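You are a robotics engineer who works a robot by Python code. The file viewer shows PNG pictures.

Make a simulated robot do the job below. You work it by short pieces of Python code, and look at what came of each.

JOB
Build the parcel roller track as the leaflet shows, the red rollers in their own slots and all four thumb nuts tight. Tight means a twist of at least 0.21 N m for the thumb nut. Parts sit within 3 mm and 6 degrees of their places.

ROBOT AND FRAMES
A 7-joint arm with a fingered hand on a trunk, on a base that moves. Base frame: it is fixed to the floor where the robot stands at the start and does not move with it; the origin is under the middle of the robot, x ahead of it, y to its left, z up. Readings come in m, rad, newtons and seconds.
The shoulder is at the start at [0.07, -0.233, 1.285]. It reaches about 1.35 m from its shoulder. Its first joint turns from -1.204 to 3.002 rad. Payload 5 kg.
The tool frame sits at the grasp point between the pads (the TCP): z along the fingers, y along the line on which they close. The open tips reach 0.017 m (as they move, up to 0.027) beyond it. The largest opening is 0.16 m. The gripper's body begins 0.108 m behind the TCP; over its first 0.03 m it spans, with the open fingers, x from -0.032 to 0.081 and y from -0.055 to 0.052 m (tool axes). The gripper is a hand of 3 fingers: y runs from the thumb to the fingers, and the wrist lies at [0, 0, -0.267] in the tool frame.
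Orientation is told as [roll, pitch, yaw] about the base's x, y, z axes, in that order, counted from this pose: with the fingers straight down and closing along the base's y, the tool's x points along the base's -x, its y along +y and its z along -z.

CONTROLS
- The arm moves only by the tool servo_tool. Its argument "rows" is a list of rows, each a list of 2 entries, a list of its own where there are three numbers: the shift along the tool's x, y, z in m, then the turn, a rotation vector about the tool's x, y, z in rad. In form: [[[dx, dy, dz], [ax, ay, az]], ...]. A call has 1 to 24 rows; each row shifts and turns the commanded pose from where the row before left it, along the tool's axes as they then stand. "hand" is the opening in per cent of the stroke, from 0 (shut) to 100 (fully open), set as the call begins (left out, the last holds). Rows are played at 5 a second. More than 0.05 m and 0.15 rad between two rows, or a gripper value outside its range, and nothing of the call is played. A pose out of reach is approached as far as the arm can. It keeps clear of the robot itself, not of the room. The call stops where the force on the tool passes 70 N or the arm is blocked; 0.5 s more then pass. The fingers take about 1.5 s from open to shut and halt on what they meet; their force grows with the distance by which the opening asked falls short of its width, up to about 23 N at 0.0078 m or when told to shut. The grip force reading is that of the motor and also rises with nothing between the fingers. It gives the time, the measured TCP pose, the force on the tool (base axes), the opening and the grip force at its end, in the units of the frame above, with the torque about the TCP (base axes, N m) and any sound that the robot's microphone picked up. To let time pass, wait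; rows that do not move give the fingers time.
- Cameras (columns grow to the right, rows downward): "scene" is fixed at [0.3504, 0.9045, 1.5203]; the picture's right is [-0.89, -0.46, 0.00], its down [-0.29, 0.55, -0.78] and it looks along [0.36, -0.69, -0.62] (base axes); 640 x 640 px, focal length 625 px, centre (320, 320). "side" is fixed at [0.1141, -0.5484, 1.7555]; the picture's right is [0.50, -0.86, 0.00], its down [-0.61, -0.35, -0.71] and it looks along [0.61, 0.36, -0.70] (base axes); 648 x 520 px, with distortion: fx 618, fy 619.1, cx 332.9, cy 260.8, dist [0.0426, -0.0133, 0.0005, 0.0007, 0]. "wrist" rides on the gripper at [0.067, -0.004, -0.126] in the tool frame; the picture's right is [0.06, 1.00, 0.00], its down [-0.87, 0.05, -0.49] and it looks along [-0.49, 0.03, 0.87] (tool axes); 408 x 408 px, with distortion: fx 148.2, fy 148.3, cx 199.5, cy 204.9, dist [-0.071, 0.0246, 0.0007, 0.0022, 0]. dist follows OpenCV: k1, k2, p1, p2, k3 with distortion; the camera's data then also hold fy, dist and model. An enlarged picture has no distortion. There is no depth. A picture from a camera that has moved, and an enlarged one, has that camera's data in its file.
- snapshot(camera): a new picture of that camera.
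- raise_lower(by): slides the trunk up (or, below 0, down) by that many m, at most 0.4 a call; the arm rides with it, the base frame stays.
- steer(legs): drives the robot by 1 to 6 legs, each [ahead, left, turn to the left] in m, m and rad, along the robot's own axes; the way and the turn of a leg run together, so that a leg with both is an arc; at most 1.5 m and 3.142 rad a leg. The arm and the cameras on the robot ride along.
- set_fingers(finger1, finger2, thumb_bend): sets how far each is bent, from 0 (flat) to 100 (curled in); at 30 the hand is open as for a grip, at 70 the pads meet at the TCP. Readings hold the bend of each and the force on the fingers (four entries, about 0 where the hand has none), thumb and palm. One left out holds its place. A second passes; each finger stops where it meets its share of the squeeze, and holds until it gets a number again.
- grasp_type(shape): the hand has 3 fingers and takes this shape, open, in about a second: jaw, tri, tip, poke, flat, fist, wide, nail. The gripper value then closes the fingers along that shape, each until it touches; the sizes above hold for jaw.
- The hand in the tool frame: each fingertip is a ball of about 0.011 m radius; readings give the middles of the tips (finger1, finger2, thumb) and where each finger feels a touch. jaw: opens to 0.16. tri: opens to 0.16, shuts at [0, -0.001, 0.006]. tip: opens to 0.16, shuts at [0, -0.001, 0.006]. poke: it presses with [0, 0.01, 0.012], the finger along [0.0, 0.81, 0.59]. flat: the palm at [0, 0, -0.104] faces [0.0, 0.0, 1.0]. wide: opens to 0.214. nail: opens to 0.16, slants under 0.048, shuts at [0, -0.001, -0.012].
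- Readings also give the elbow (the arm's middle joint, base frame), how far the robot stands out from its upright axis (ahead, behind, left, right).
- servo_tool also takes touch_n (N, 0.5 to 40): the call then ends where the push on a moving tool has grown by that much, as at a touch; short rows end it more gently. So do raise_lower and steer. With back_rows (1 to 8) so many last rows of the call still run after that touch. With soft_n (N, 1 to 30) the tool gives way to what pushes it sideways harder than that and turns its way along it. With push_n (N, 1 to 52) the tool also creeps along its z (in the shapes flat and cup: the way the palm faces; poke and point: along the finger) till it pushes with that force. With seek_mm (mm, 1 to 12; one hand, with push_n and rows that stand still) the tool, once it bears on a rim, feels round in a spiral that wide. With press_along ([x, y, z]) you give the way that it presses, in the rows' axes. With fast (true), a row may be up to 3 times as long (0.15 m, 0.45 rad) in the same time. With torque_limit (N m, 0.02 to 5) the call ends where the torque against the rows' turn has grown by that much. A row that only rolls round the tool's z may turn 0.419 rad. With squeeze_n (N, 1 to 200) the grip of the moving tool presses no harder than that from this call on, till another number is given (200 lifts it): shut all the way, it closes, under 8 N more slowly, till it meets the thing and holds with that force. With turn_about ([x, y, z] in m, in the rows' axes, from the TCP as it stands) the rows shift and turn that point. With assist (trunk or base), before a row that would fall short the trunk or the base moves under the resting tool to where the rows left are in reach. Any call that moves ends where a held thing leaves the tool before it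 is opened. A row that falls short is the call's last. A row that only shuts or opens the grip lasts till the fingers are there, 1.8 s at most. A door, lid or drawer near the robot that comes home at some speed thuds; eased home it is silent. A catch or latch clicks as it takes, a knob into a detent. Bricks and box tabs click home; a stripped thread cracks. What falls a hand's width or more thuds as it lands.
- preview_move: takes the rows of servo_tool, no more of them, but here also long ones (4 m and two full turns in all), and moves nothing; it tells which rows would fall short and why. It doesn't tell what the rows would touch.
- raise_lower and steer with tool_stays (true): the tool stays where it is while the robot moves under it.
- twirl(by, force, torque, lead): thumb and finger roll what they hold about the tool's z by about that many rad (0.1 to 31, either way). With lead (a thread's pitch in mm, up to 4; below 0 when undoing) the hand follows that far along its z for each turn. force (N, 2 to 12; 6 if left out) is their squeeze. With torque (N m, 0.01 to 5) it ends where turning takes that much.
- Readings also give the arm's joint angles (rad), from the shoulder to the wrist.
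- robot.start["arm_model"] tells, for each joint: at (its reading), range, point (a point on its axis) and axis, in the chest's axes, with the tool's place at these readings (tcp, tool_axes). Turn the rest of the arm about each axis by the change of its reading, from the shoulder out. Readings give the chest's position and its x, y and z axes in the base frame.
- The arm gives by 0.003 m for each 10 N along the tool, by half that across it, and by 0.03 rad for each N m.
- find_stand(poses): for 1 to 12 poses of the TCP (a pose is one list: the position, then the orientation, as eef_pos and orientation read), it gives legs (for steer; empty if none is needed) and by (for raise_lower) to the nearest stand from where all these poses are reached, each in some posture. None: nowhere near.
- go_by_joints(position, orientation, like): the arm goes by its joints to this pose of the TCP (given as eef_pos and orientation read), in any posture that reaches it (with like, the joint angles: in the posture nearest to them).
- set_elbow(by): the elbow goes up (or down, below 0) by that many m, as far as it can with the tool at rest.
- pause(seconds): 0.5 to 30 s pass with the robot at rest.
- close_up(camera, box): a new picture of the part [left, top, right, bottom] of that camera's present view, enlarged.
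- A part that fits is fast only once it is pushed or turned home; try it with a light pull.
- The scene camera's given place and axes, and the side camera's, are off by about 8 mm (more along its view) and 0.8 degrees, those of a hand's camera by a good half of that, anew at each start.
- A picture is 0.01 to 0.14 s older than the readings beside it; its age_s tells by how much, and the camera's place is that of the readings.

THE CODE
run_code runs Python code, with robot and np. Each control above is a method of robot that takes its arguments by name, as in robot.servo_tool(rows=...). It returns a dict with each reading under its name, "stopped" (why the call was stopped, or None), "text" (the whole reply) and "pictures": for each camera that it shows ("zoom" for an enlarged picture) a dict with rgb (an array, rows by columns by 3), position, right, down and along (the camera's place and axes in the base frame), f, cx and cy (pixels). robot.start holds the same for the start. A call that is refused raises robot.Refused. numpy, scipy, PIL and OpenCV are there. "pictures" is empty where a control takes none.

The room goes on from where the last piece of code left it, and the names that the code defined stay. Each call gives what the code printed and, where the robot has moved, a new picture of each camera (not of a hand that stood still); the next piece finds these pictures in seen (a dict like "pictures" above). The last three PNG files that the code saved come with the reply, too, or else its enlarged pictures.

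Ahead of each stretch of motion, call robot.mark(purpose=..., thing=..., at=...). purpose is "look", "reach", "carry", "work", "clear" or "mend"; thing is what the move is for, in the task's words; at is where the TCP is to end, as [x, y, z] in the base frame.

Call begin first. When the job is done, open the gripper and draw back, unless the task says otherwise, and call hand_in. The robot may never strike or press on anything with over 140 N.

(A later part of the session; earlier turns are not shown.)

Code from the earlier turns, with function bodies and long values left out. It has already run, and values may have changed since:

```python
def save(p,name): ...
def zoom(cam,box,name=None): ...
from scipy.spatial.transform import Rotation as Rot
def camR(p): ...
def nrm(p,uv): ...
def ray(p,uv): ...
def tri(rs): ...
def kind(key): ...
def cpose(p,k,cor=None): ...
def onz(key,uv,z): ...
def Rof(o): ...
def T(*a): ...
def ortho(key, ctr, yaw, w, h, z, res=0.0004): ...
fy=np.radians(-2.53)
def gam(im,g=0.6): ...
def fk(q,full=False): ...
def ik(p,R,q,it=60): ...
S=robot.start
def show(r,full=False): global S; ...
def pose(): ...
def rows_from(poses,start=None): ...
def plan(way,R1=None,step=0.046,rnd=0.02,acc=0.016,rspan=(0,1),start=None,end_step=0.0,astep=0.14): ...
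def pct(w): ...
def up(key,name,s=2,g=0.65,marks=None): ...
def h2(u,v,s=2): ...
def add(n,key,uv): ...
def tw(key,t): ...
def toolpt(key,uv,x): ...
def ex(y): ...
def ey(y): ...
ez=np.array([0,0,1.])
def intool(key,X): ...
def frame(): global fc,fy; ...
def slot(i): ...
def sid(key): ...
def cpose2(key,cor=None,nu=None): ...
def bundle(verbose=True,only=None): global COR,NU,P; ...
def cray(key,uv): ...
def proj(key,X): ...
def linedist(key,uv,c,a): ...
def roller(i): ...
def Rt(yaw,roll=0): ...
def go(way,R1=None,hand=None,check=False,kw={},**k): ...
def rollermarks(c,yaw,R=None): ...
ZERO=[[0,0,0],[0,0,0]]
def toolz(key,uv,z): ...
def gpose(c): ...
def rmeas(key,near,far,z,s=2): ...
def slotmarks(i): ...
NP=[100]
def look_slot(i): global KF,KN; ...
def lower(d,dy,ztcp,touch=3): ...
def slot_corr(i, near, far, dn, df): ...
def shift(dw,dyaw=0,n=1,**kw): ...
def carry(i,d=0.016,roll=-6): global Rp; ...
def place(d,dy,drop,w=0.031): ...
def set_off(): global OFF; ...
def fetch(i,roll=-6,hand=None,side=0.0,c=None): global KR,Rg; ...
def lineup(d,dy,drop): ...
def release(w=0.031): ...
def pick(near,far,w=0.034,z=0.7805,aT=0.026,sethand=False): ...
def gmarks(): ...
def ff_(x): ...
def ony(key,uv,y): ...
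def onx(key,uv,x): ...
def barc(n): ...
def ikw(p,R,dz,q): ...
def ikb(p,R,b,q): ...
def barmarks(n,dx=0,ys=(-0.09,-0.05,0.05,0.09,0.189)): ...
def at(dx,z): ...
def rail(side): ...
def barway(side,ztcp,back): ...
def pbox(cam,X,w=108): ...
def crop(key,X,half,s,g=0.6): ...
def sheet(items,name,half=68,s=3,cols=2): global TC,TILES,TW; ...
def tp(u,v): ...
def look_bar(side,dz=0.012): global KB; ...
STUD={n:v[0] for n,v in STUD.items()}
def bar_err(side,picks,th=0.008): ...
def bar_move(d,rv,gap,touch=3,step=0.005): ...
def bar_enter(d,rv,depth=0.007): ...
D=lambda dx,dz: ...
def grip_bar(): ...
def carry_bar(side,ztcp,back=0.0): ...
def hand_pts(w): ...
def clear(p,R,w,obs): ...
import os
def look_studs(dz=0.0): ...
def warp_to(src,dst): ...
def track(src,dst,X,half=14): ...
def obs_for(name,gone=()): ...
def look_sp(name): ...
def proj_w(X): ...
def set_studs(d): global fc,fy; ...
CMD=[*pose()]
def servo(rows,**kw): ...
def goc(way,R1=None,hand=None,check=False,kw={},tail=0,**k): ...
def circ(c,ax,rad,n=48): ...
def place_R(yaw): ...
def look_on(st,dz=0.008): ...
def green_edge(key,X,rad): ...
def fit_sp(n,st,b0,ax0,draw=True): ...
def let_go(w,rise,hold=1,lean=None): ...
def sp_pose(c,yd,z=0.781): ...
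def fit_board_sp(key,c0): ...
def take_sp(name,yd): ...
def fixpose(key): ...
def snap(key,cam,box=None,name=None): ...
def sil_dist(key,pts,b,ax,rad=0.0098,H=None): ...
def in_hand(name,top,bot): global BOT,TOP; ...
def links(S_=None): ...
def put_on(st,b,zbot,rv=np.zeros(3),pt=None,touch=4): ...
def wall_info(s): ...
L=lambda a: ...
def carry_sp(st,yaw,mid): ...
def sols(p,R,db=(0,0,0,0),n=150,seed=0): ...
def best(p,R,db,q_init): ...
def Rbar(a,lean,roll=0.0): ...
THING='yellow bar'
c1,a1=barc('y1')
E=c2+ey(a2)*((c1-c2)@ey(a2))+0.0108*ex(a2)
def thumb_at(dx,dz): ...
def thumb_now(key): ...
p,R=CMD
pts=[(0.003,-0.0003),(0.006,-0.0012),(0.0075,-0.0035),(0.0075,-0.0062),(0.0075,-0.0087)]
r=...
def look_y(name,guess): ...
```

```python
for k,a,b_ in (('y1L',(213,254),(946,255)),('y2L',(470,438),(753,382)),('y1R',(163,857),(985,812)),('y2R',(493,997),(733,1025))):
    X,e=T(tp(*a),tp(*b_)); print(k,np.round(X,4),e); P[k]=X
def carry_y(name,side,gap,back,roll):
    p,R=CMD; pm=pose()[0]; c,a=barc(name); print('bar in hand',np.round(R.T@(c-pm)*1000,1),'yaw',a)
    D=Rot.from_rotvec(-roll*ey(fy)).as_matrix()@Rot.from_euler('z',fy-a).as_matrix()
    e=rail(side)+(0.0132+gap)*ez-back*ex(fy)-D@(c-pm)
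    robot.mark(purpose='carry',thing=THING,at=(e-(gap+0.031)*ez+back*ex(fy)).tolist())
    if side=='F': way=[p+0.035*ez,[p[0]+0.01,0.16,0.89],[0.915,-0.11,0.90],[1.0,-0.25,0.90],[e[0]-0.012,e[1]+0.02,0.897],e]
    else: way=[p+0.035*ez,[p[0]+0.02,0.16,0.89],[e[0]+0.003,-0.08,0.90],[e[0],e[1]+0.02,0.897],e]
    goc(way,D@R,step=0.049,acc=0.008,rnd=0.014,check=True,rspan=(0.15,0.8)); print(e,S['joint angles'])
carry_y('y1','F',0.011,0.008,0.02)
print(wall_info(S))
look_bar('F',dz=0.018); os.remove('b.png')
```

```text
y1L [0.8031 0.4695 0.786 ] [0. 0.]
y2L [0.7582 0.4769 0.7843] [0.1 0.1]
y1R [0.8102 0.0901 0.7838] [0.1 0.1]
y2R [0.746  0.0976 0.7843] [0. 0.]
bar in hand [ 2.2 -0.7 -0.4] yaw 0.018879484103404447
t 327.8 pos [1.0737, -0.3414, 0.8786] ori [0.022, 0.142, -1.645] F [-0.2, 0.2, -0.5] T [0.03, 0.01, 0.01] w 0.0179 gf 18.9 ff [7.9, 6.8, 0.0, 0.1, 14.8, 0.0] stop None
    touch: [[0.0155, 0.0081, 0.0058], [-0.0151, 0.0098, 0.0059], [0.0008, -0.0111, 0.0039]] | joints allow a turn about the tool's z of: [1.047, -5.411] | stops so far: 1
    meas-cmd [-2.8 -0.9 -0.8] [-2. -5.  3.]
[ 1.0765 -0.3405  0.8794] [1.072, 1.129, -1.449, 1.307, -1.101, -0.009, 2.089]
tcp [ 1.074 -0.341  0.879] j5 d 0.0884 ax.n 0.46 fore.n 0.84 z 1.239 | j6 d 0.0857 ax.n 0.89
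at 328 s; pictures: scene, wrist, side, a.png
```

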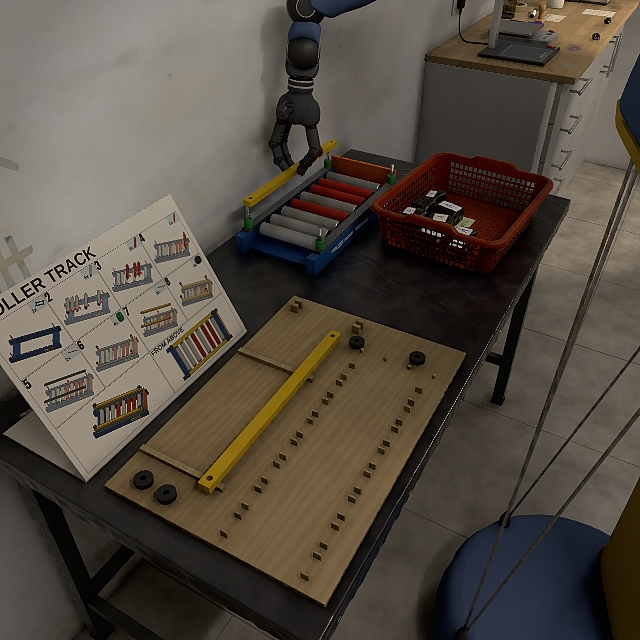

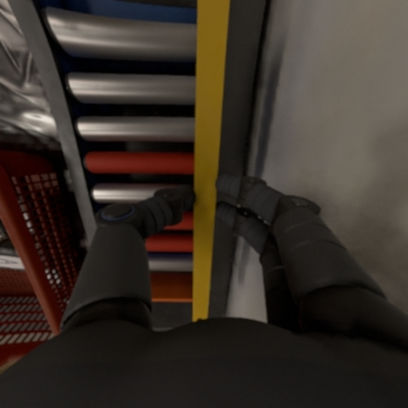

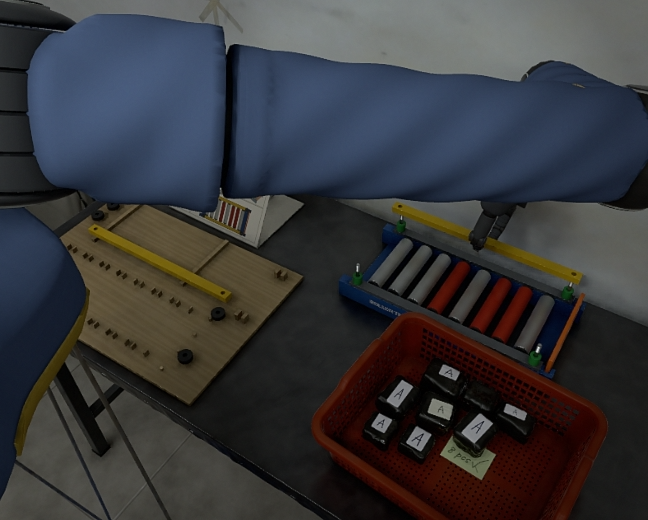

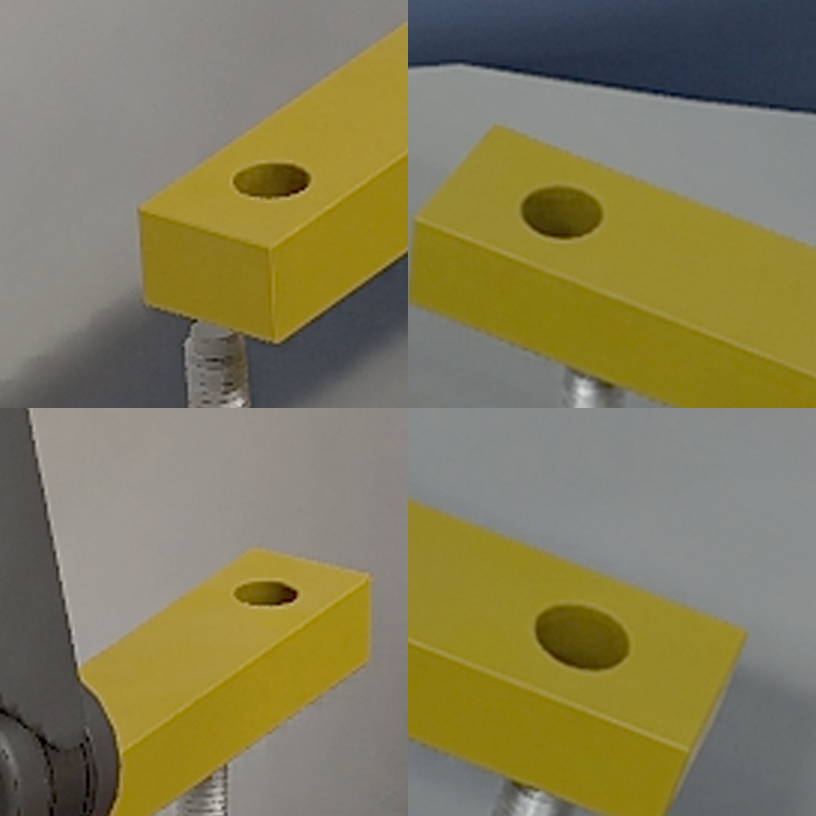

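```python
A,e1=T(tp(272,248),tp(416,216)); B,e2=T(tp(139,209),tp(497,125)); Cc,e3=T(tp(276,342),tp(412,303)); print(e1,e2,e3,'roll (far edge higher by)',(B-A)[2]/np.linalg.norm(B-A),'side',(A-Cc)*1000)
d,rv=bar_err('F',[(272,180),(562,212),(266,593),(582,637)],th=0.0132)
def bar_move2(d,rv,gap,touch=3):
    p,R=CMD; R2=Rot.from_rotvec(rv).as_matrix()@R; e=p+d+gap*ez; m=e.copy(); m[2]=p[2]-0.4*(p[2]-e[2])
    return goc([m,e],R2,step=0.004,acc=0.002,rnd=0.001,rspan=(0,0.7),kw=dict(touch_n=touch))
bar_move2(d,rv,0.003)
print(wall_info(S))
look_bar('F',dz=0.012); os.remove('b.png')
```

```text
[0.1 0.1] [0. 0.] [0.2 0.2] roll (far edge higher by) 0.0005247575992103332 side [-0.4213  0.277  13.6832]
stud - hole(bottom) L [ 11.89  -1.05 -11.65] [0.1 0.1] R [ 11.39  -1.22 -10.47] [0.1 0.1] spacing 0.3795382446888504 0.3797033656665152
d [ 11.5862  -1.5708 -11.0616] rv [-0.0031  0.0001 -0.0013]
t 329.3 pos [1.0852, -0.3424, 0.8716] ori [0.022, 0.142, -1.645] F [0.7, 0.2, -1.4] T [-0.01, 0.01, -0.03] w 0.0179 gf 17.6 ff [7.9, 6.9, 0.0, 0.0, 14.8, 0.0] stop None
    touch: [[0.015, 0.0074, 0.0061], [-0.015, 0.01, 0.0055], [0.0004, -0.0122, 0.0042]] | joints allow a turn about the tool's z of: [1.047, -5.411] | stops so far: 1
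    meas-cmd [-2.9 -0.4  0.3] [ 1. -5.  4.]
tcp [ 1.085 -0.342  0.872] j5 d 0.0770 ax.n 0.44 fore.n 0.85 z 1.231 | j6 d 0.0739 ax.n 0.90
at 329 s; pictures: scene, wrist, side, a.png
```

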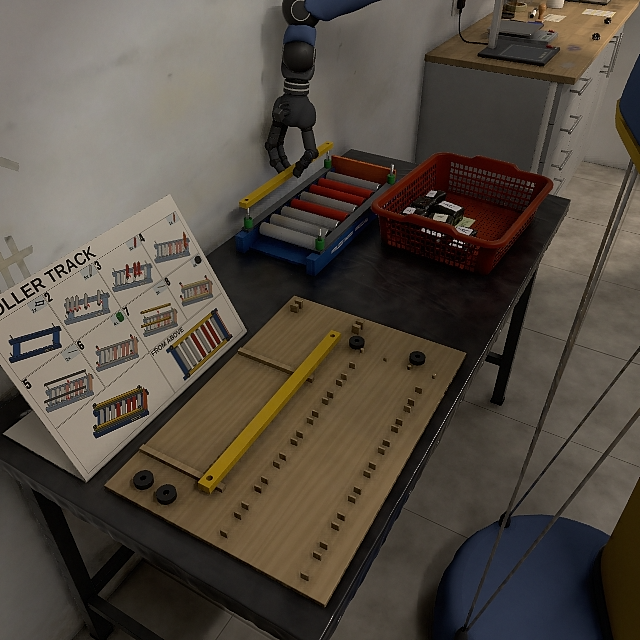

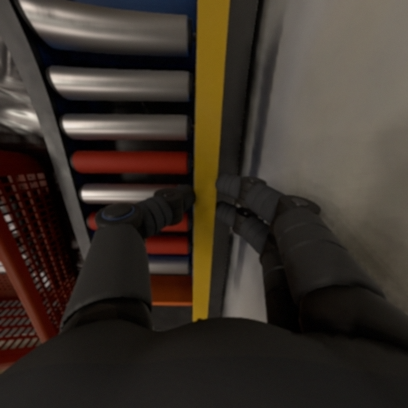

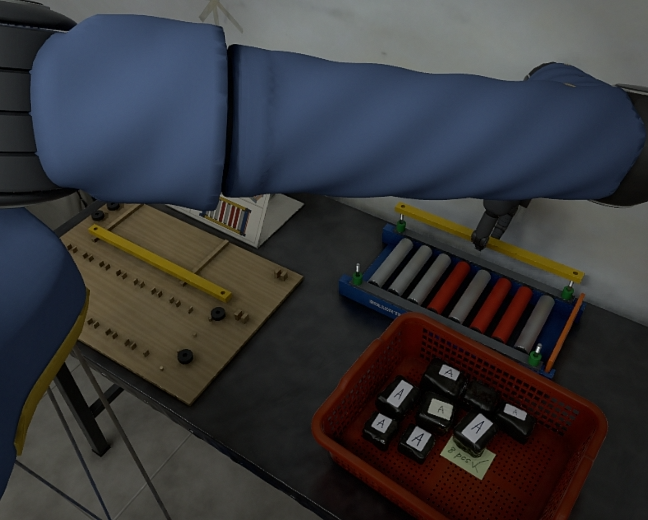

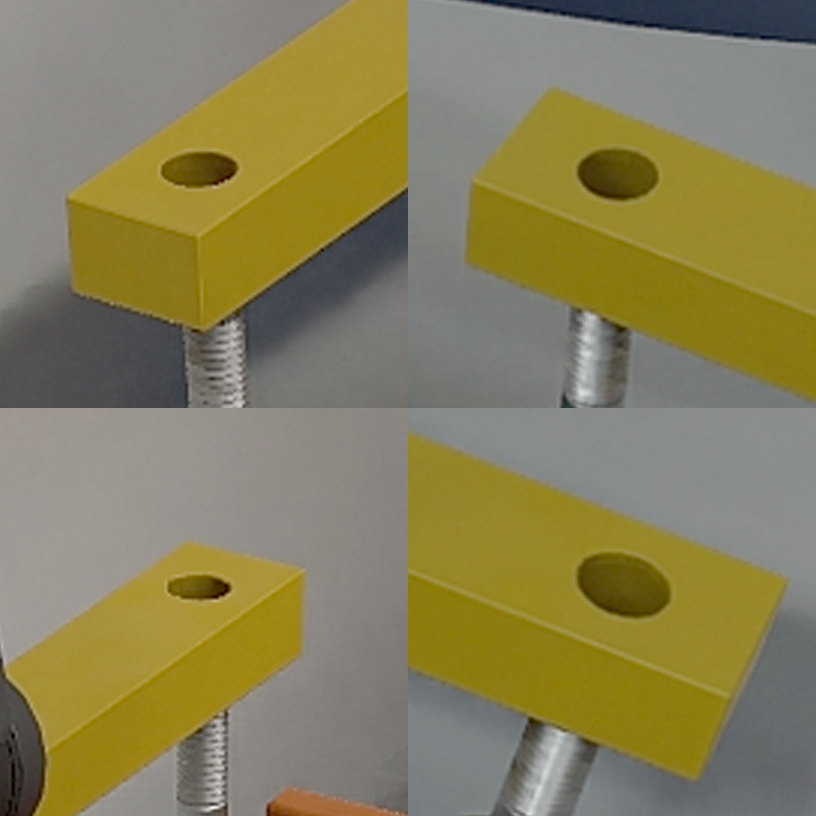

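```python
d,rv=bar_err('F',[(199,170),(618,174),(198,587),(623,585)],th=0.0138)
def bar_enter2(d,rv,depth):
    p,R=CMD; R2=Rot.from_rotvec(rv).as_matrix()@R; gap=-d[2]; q=p+d*[1,1,0]-0.0005*ez; Q=[(q,R2)]; left=gap+depth-0.0005
    for s in(0.0015,0.002,0.002,0.003): q=q-s*ez; left-=s; Q.append((q,R2))
    m=int(np.ceil(left/0.004))
    for i in range(m): q=q-left/m*ez; Q.append((q,R2))
    return servo(rows_from(Q,tuple(CMD)),touch_n=3)
if np.linalg.norm(d[:2])<0.003: bar_enter2(d,rv,0.015)
look_bar('F',dz=-0.003); os.remove('b.png')
```

```text
stud - hole(bottom) L [-0.51  0.2  -2.77] [0. 0.] R [-0.97 -0.01 -1.81] [0.2 0.2] spacing 0.37949468314819784 0.3797033656665152
d [-0.7344  0.1212 -2.2896] rv [-0.0025  0.0001 -0.0012]
t 331.4 pos [1.0842, -0.3422, 0.8533] ori [0.021, 0.142, -1.655] F [0.1, 0.7, -1.2] T [-0.02, 0.02, 0.02] w 0.0179 gf 17.8 ff [7.6, 7.2, 0.0, 0.1, 14.9, 0.2] stop None
    touch: [[0.0149, 0.0076, 0.0057], [-0.016, 0.0102, 0.0065], [0.0, -0.0123, 0.0042]] | joints allow a turn about the tool's z of: [1.047, -5.411] | stops so far: 1
    meas-cmd [-3.1 -0.3 -0.8] [ 4. -4. -4.]
at 331 s; pictures: scene, wrist, side, a.png
```

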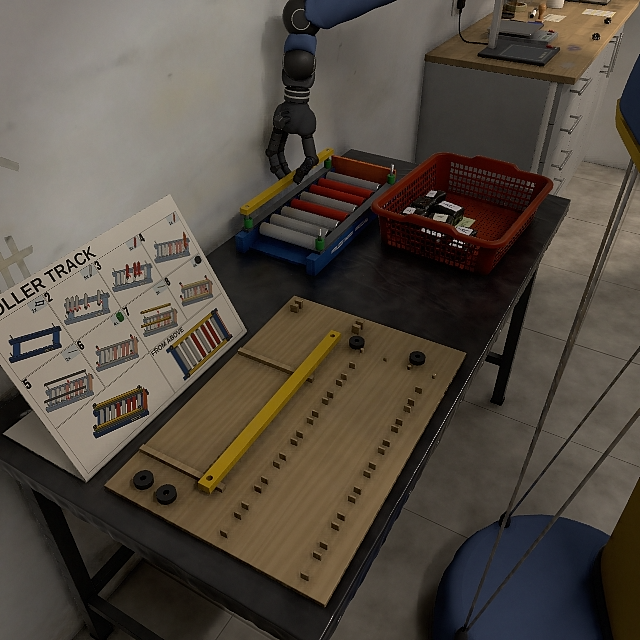

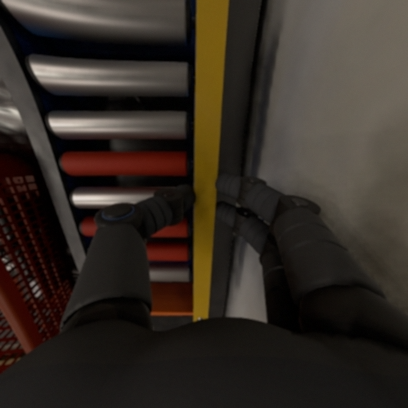

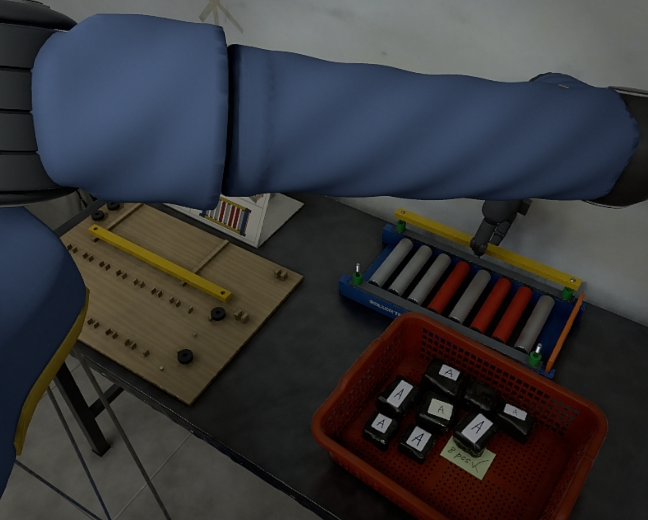

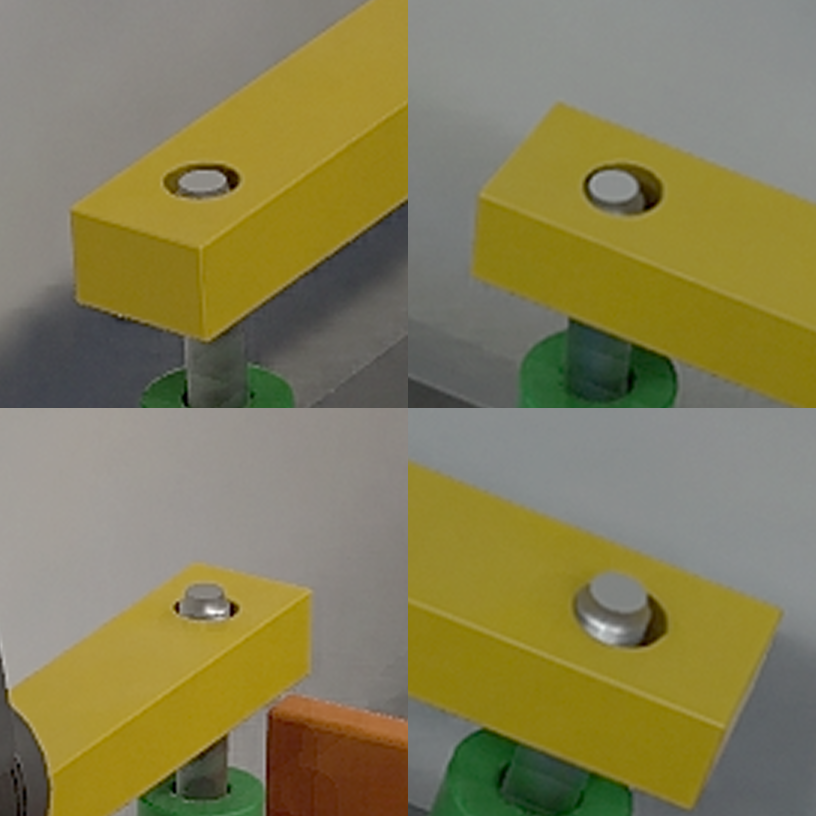

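```python
d,rv=bar_err('F',[(202,181),(624,189),(207,607),(620,615)],th=0.0138)
def bar_seat(d,rv,drop,side):
    p,R=CMD; R2=Rot.from_rotvec(rv).as_matrix()@R; q=p+d*[1,1,0]; Q=[(q,R2)]
    left=(STUD[side+'L'][2]-d[2])-0.8247-drop; print('to go',left)
    for s in(0.001,0.002,0.002): q=q-s*ez; left-=s; Q.append((q,R2))
    m=int(np.ceil(left/0.003))
    for i in range(m): q=q-left/m*ez; Q.append((q,R2))
    return servo(rows_from(Q,tuple(CMD)),touch_n=3.5)
bar_seat(d,rv*[0.8,0.8,0.7],0.0005,'F')
look_bar('F',dz=-0.017); os.remove('b.png')
```

```text
stud - hole(bottom) L [-0.79  1.09 14.3 ] [0.1 0.1] R [ 0.13  0.89 16.43] [0.2 0.2] spacing 0.379509526872027 0.3797033656665152
d [-0.2895  1.0027 15.3666] rv [-0.0056  0.0002  0.0024]
to go 0.01539815768960423
t 333.4 pos [1.0853, -0.3417, 0.8408] ori [0.017, 0.13, -1.656] F [0.3, -0.6, -0.1] T [0.01, 0.01, 0.01] w 0.0179 gf 18.0 ff [7.8, 7.0, 0.0, 0.1, 14.8, 0.1] stop None
    touch: [[0.0143, 0.008, 0.0059], [-0.016, 0.0103, 0.0062], [-0.0001, -0.0114, 0.003]] | joints allow a turn about the tool's z of: [1.047, -5.411] | stops so far: 1
    meas-cmd [-1.8 -0.8  2.1] [-4.  1. -7.]
at 333 s; pictures: scene, wrist, side, a.png
```

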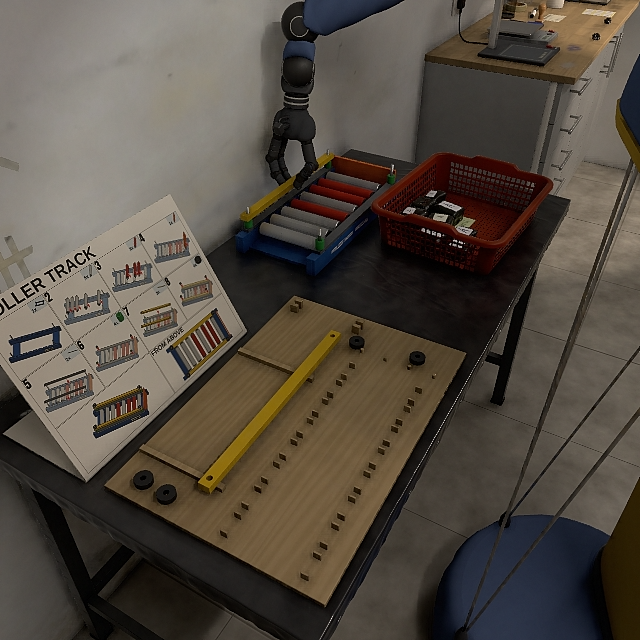

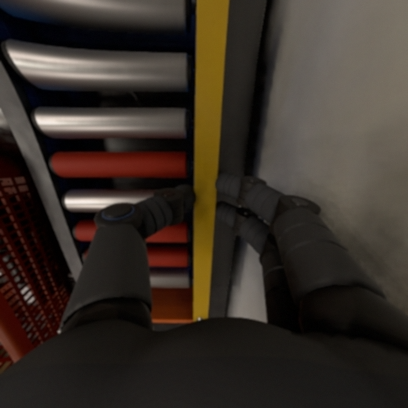

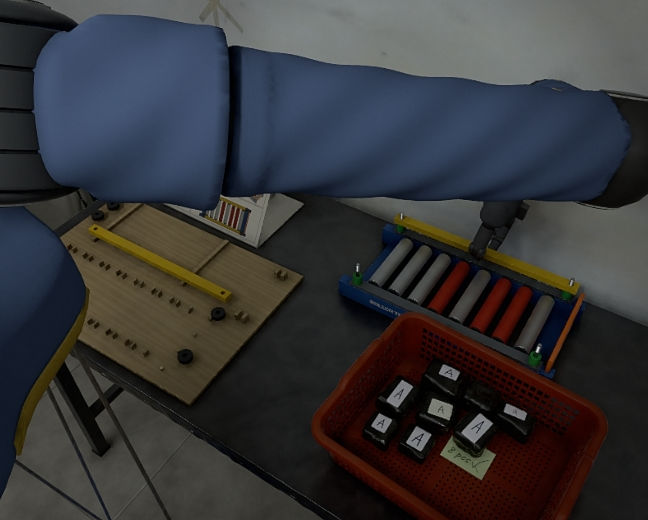

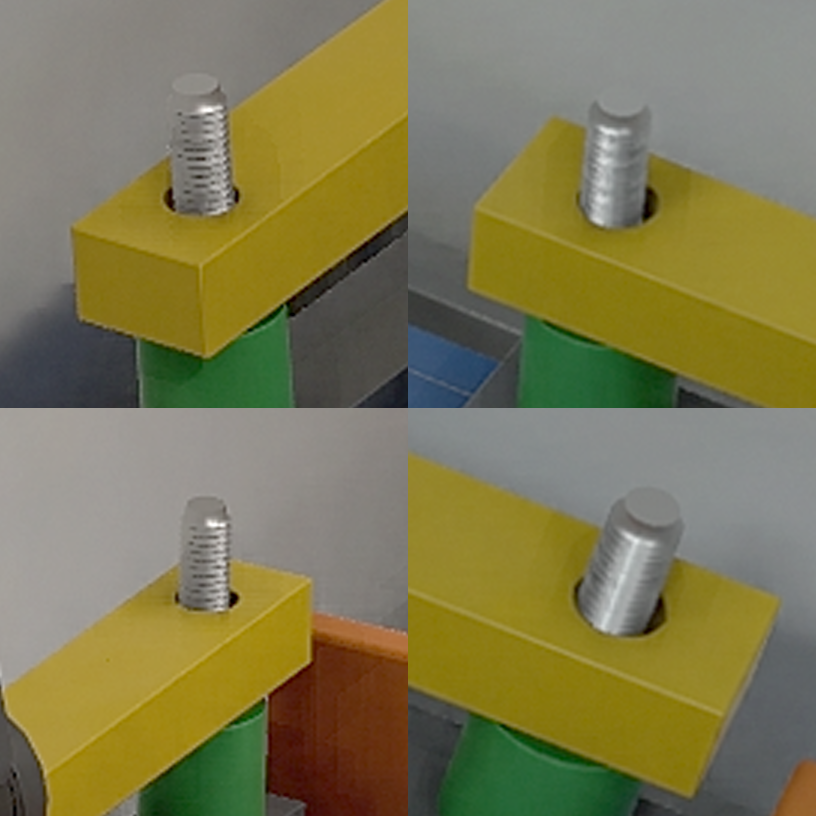

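```python
HL,e1=T(tp(202,200),tp(620,205)); HR,e2=T(tp(207,599),tp(620,604)); print(HL,HR,e1,e2)
p,R=CMD; e=p+0.04*ez-0.008*ex(fy)
robot.mark(purpose='clear',thing=THING,at=e.tolist())
Q=[(p-0.001*ex(fy),R),(p-0.002*ex(fy),R)]; Q+=plan([p-0.002*ex(fy)+0.025*ez,e],start=Q[-1],acc=0.008,rnd=0.005)
servo(rows_from(Q,tuple(CMD)),hand=pct(0.025))
c2,a2=barc('y2'); Ry=Rbar(a2,0.15)
g=c2.copy(); g[2]=0.7848; g=g-0.0005*ey(a2); h=g+0.036*ez
robot.mark(purpose='reach',thing=THING,at=g.tolist())
goc([[1.02,-0.28,0.90],[0.88,-0.04,0.90],h+[0.015,-0.07,0.025],h+0.008*ez,h],Ry,hand=pct(0.034),check=True,step=0.049,acc=0.010,rnd=0.018,rspan=(0.1,0.8))
print(S['fingertips'],S['joint angles'])
snap('w_y','wrist',[145,135,265,255]); up('w_y','b.png',2,marks=[c2+0.011*ex(a2),c2,c2-0.011*ex(a2)]); print(intool('w_y',c2))
look_y('y2',[P['y2L'],P['y2R']])
```

```text
[ 1.0918 -0.1496  0.8388] [ 1.0766 -0.5287  0.8407] [0.2 0.2] [0.1 0.1]
t 335.0 pos [1.0776, -0.3411, 0.8795] ori [0.019, 0.131, -1.654] F [-0.4, 0.2, 0.7] T [0.02, 0.0, -0.02] w 0.024 gf 0.1 ff [0.0, 0.1, 0.0, 0.1, 0.1, 0.0] stop None
    joints allow a turn about the tool's z of: [1.047, -5.411] | stops so far: 1
    meas-cmd [-1.5 -0.5  0.8] [-3. -1. -5.]
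t 339.2 pos [0.7547, 0.2857, 0.8197] ori [0.0, 0.15, -1.602] F [0.3, -0.5, 0.3] T [-0.01, 0.01, 0.0] w 0.0326 gf 0.0 ff [0.1, 0.0, 0.0, 0.0, 0.1, 0.0] stop None
    joints allow a turn about the tool's z of: [0.0, -6.283] | stops so far: 1
    meas-cmd [ 2.6 -1.  -1.1] [-0. -0.  1.]
[[0.0145, 0.0274, 0.0071], [-0.0159, 0.0289, 0.0061], [0.0002, -0.0299, 0.0051]] [0.871, 0.4, -1.381, 1.696, -1.351, -0.642, 3.018]
[-0.0053 -0.0006  0.0357]
at 339 s; pictures: scene, wrist, side, b.png, a.png
```

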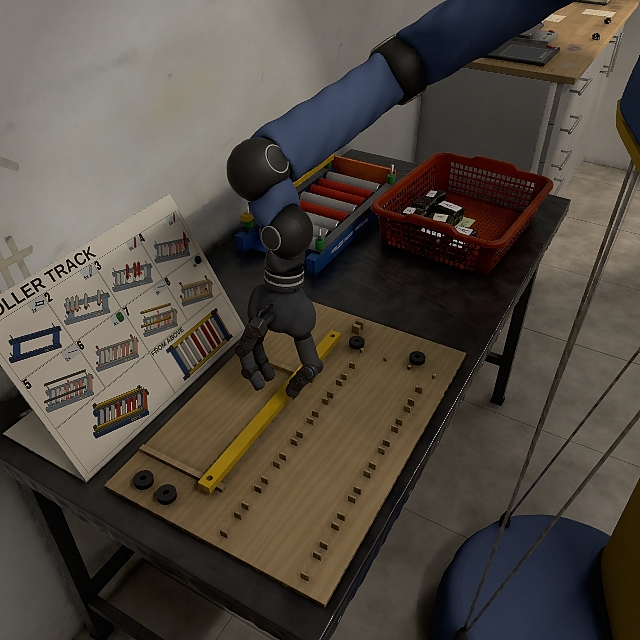

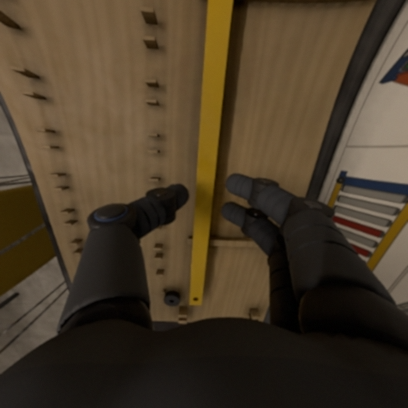

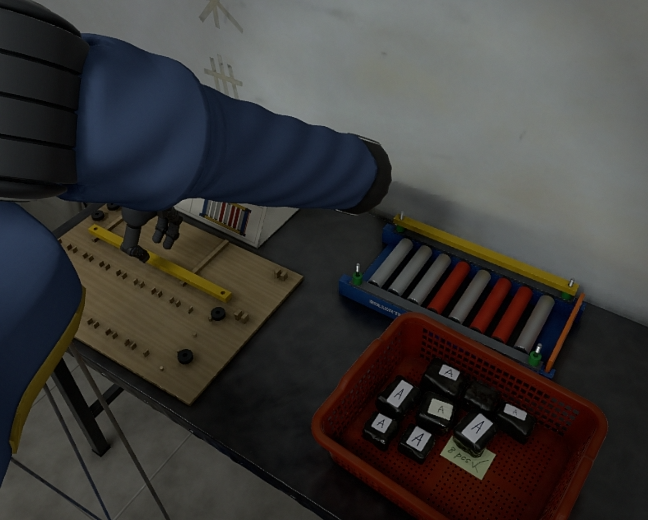

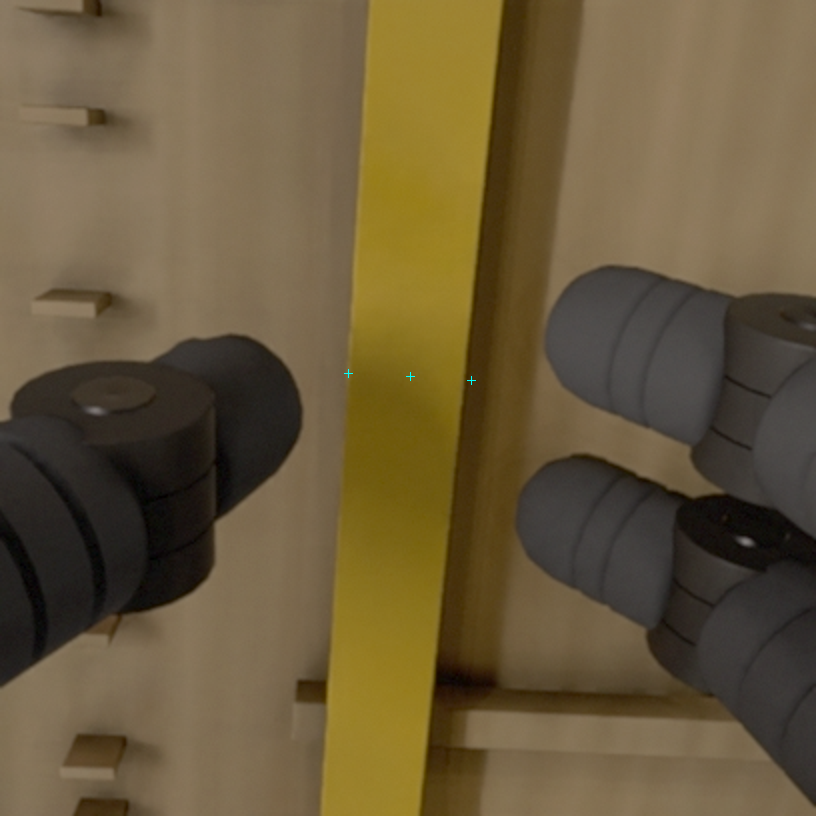

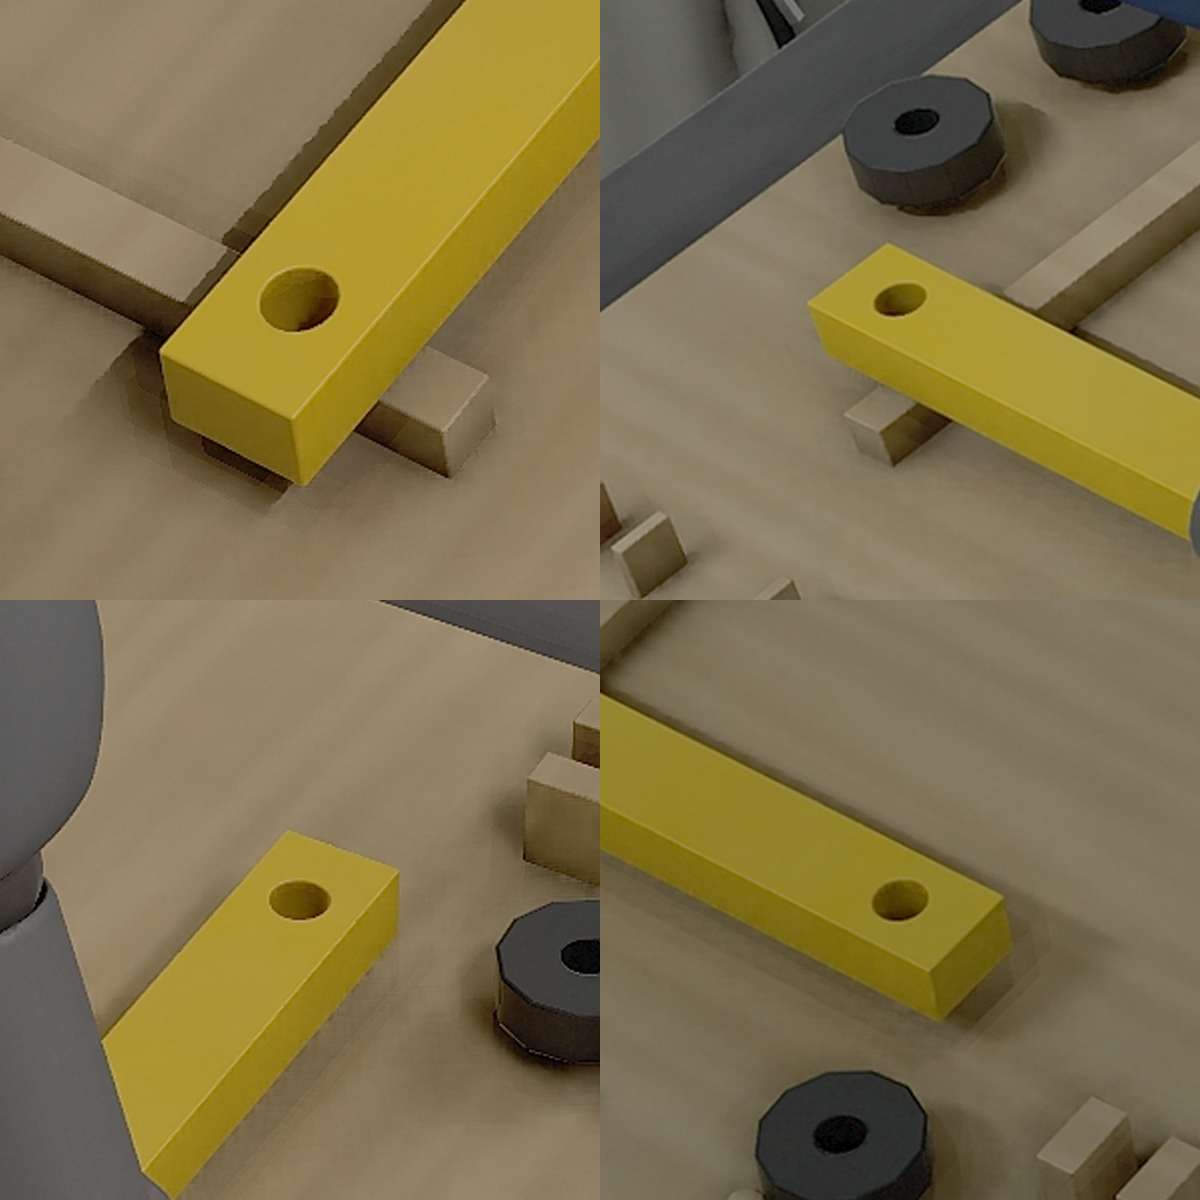

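```python
p,R=CMD; e=p-0.0007*ex(a2)-0.0355*ez
r=goc([e],step=0.005,acc=0.003,kw=dict(touch_n=3))
if not r['stopped']:
    r=servo([ZERO,ZERO],hand=0,squeeze_n=18)
    if r['finger forces'][4]<11: r=servo([ZERO,ZERO])
    print(S['fingertips'])
    if r['finger forces'][4]>11:
        carry_y('y2','N',0.011,0.0,0.0)
        look_bar('N',dz=0.018); os.remove('b.png')
```

```text
t 341.4 pos [0.7522, 0.2876, 0.7845] ori [0.0, 0.152, -1.602] F [-0.5, -0.2, 0.2] T [-0.04, -0.03, 0.02] w 0.0326 gf 0.1 ff [0.1, 0.1, 0.0, 0.0, 0.0, 0.0] stop None
    joints allow a turn about the tool's z of: [0.175, -6.283] | stops so far: 1
    meas-cmd [ 0.8  0.9 -0.8] [ 2. -0.  1.]
t 342.8 pos [0.7523, 0.2876, 0.7842] ori [0.0, 0.152, -1.602] F [-0.3, 0.4, 0.7] T [-0.01, 0.03, 0.01] w 0.016 gf 18.5 ff [9.0, 7.7, 0.0, 0.0, 16.6, 0.0] stop None
    mean force: [-0.1, 0.11, 0.26] | touch: [[0.015, 0.0106, 0.0067], [-0.0152, 0.0105, 0.0058], [-0.0005, -0.01, 0.0055]] | joints allow a turn about the tool's z of: [0.175, -6.283] | stops so far: 1
    meas-cmd [ 0.9  0.9 -1.1] [ 2. -0.  1.]
[[0.0147, 0.0191, 0.0067], [-0.0149, 0.019, 0.0056], [0.0001, -0.019, 0.005]]
bar in hand [-0.4 -0.2 -0.2] yaw -0.03201067578142342
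t 347.3 pos [0.8916, -0.3303, 0.8823] ori [0.003, 0.148, -1.612] F [-0.1, -0.5, -1.1] T [0.01, 0.01, -0.01] w 0.016 gf 17.7 ff [8.9, 7.7, 0.0, 0.0, 16.5, 0.0] stop None
    touch: [[0.0149, 0.0112, 0.0063], [-0.0154, 0.011, 0.0065], [-0.0002, -0.0094, 0.0054]] | joints allow a turn about the tool's z of: [0.698, -5.236] | stops so far: 1
    meas-cmd [-1.2  0.5  2.4] [-2. -3. -4.]
[ 0.8928 -0.3308  0.8799] [0.813, 1.353, -1.312, 1.77, -1.021, -0.133, 2.238]
at 347 s; pictures: scene, wrist, side, a.png
```

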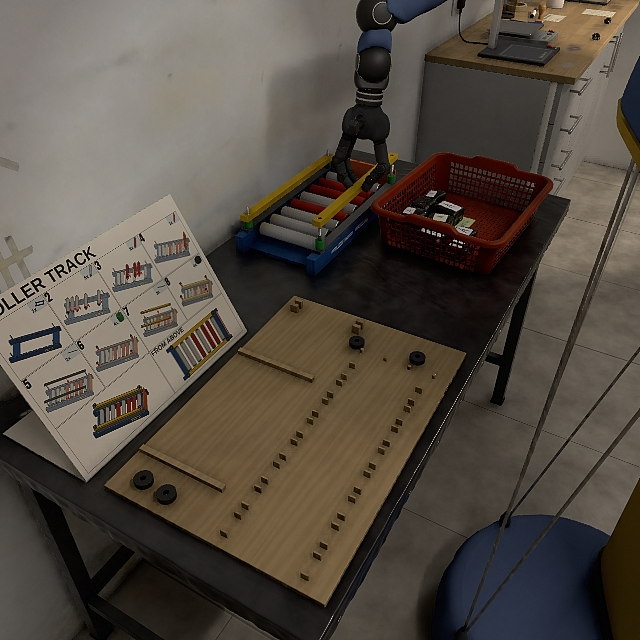

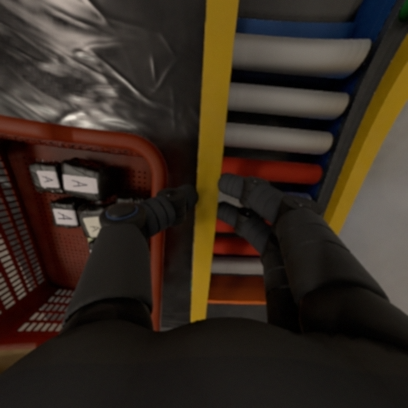

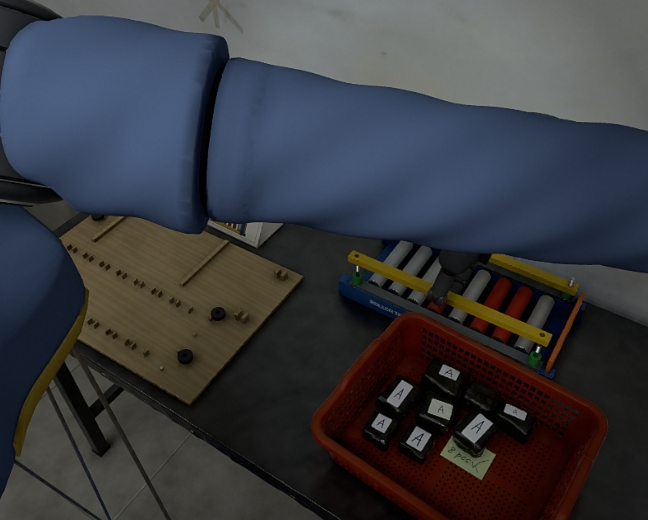

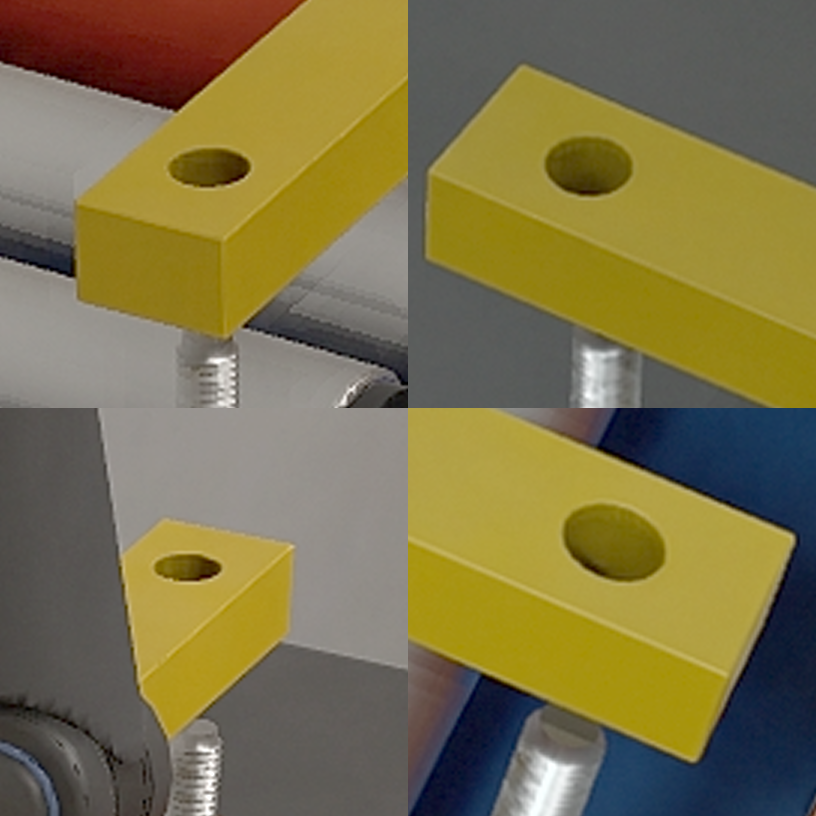

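```python
A,e1=T(tp(222,241),tp(429,174)); B,e2=T(tp(78,205),tp(523,65)); print(e1,e2,'roll',(B-A)[2]/np.linalg.norm(B-A))
d,rv=bar_err('N',[(209,167),(589,166),(188,568),(614,542)],th=0.0138)
bar_move2(d,rv,0.003)
look_bar('N',dz=0.012); os.remove('b.png')
```

```text
[0.1 0.1] [0.3 0.3] roll -0.015561780465209195
stud - hole(bottom) L [  1.86  -2.03 -10.73] [0. 0.] R [ -2.13  -2.27 -11.35] [0.1 0.1] spacing 0.379598693757317 0.3798166724380299
d [ -0.2173  -2.1465 -11.0386] rv [ 0.0016 -0.0001 -0.0105]
t 348.4 pos [0.8909, -0.3311, 0.8709] ori [0.0, 0.146, -1.621] F [-0.5, 0.5, -0.8] T [-0.01, 0.02, 0.02] w 0.016 gf 17.9 ff [8.9, 7.6, 0.0, 0.0, 16.6, 0.0] stop None
    touch: [[0.0146, 0.0114, 0.0067], [-0.0149, 0.0111, 0.0063], [-0.0006, -0.0103, 0.005]] | joints allow a turn about the tool's z of: [0.698, -5.236] | stops so far: 1
    meas-cmd [-1.7  1.8 -1. ] [-6.  0. -2.]
at 348 s; pictures: scene, wrist, side, a.png
```

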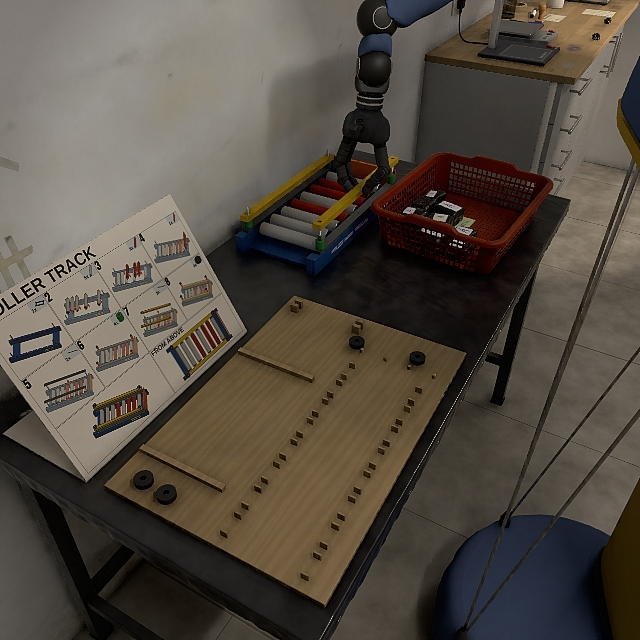

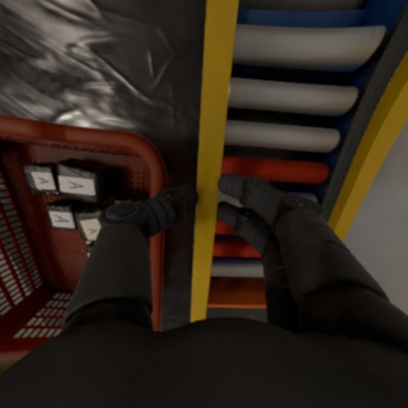

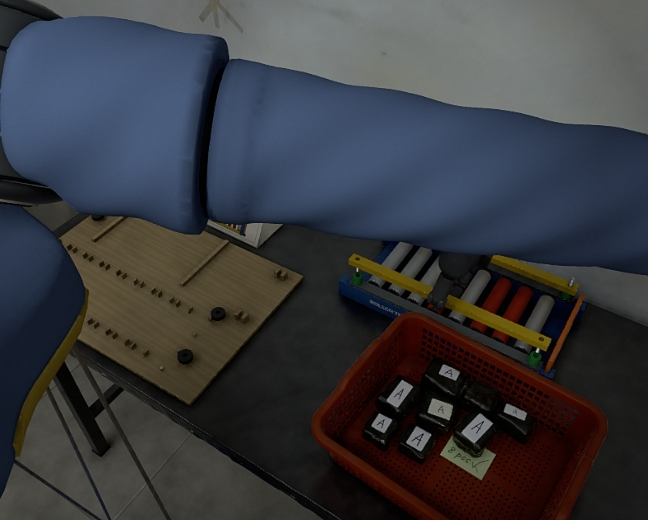

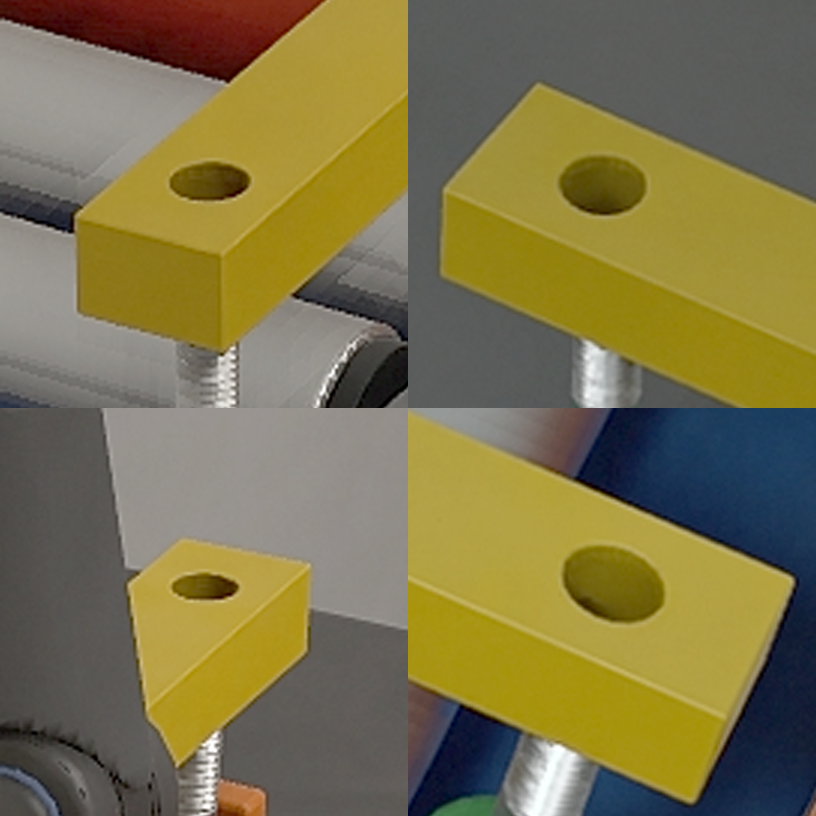

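```python
d,rv=bar_err('N',[(209,181),(603,184),(205,587),(613,583)],th=0.0138)
if np.linalg.norm(d[:2])<0.003: bar_enter2(d,rv,0.0145)
look_bar('N',dz=-0.003); os.remove('b.png')
```

```text
stud - hole(bottom) L [ 1.06 -0.63 -1.96] [0. 0.] R [ 0.18 -0.85 -2.42] [0. 0.] spacing 0.3796009583587949 0.3798166724380299
d [ 0.5894 -0.7646 -2.1906] rv [ 0.0012 -0.     -0.0023]
t 350.2 pos [0.8917, -0.3332, 0.8548] ori [0.0, 0.146, -1.621] F [0.2, 0.0, -0.7] T [-0.02, 0.01, -0.04] w 0.0145 gf 18.1 ff [9.0, 8.1, 0.1, 0.0, 17.1, 0.0] stop None
    touch: [[0.0146, 0.0105, 0.0063], [-0.0153, 0.0109, 0.0059], [0.0005, -0.0099, 0.0054]] | joints allow a turn about the tool's z of: [0.698, -5.236] | stops so far: 1
    meas-cmd [-1.5  0.5 -0.4] [-7.  0.  0.]
at 350 s; pictures: scene, wrist, side, a.png
```

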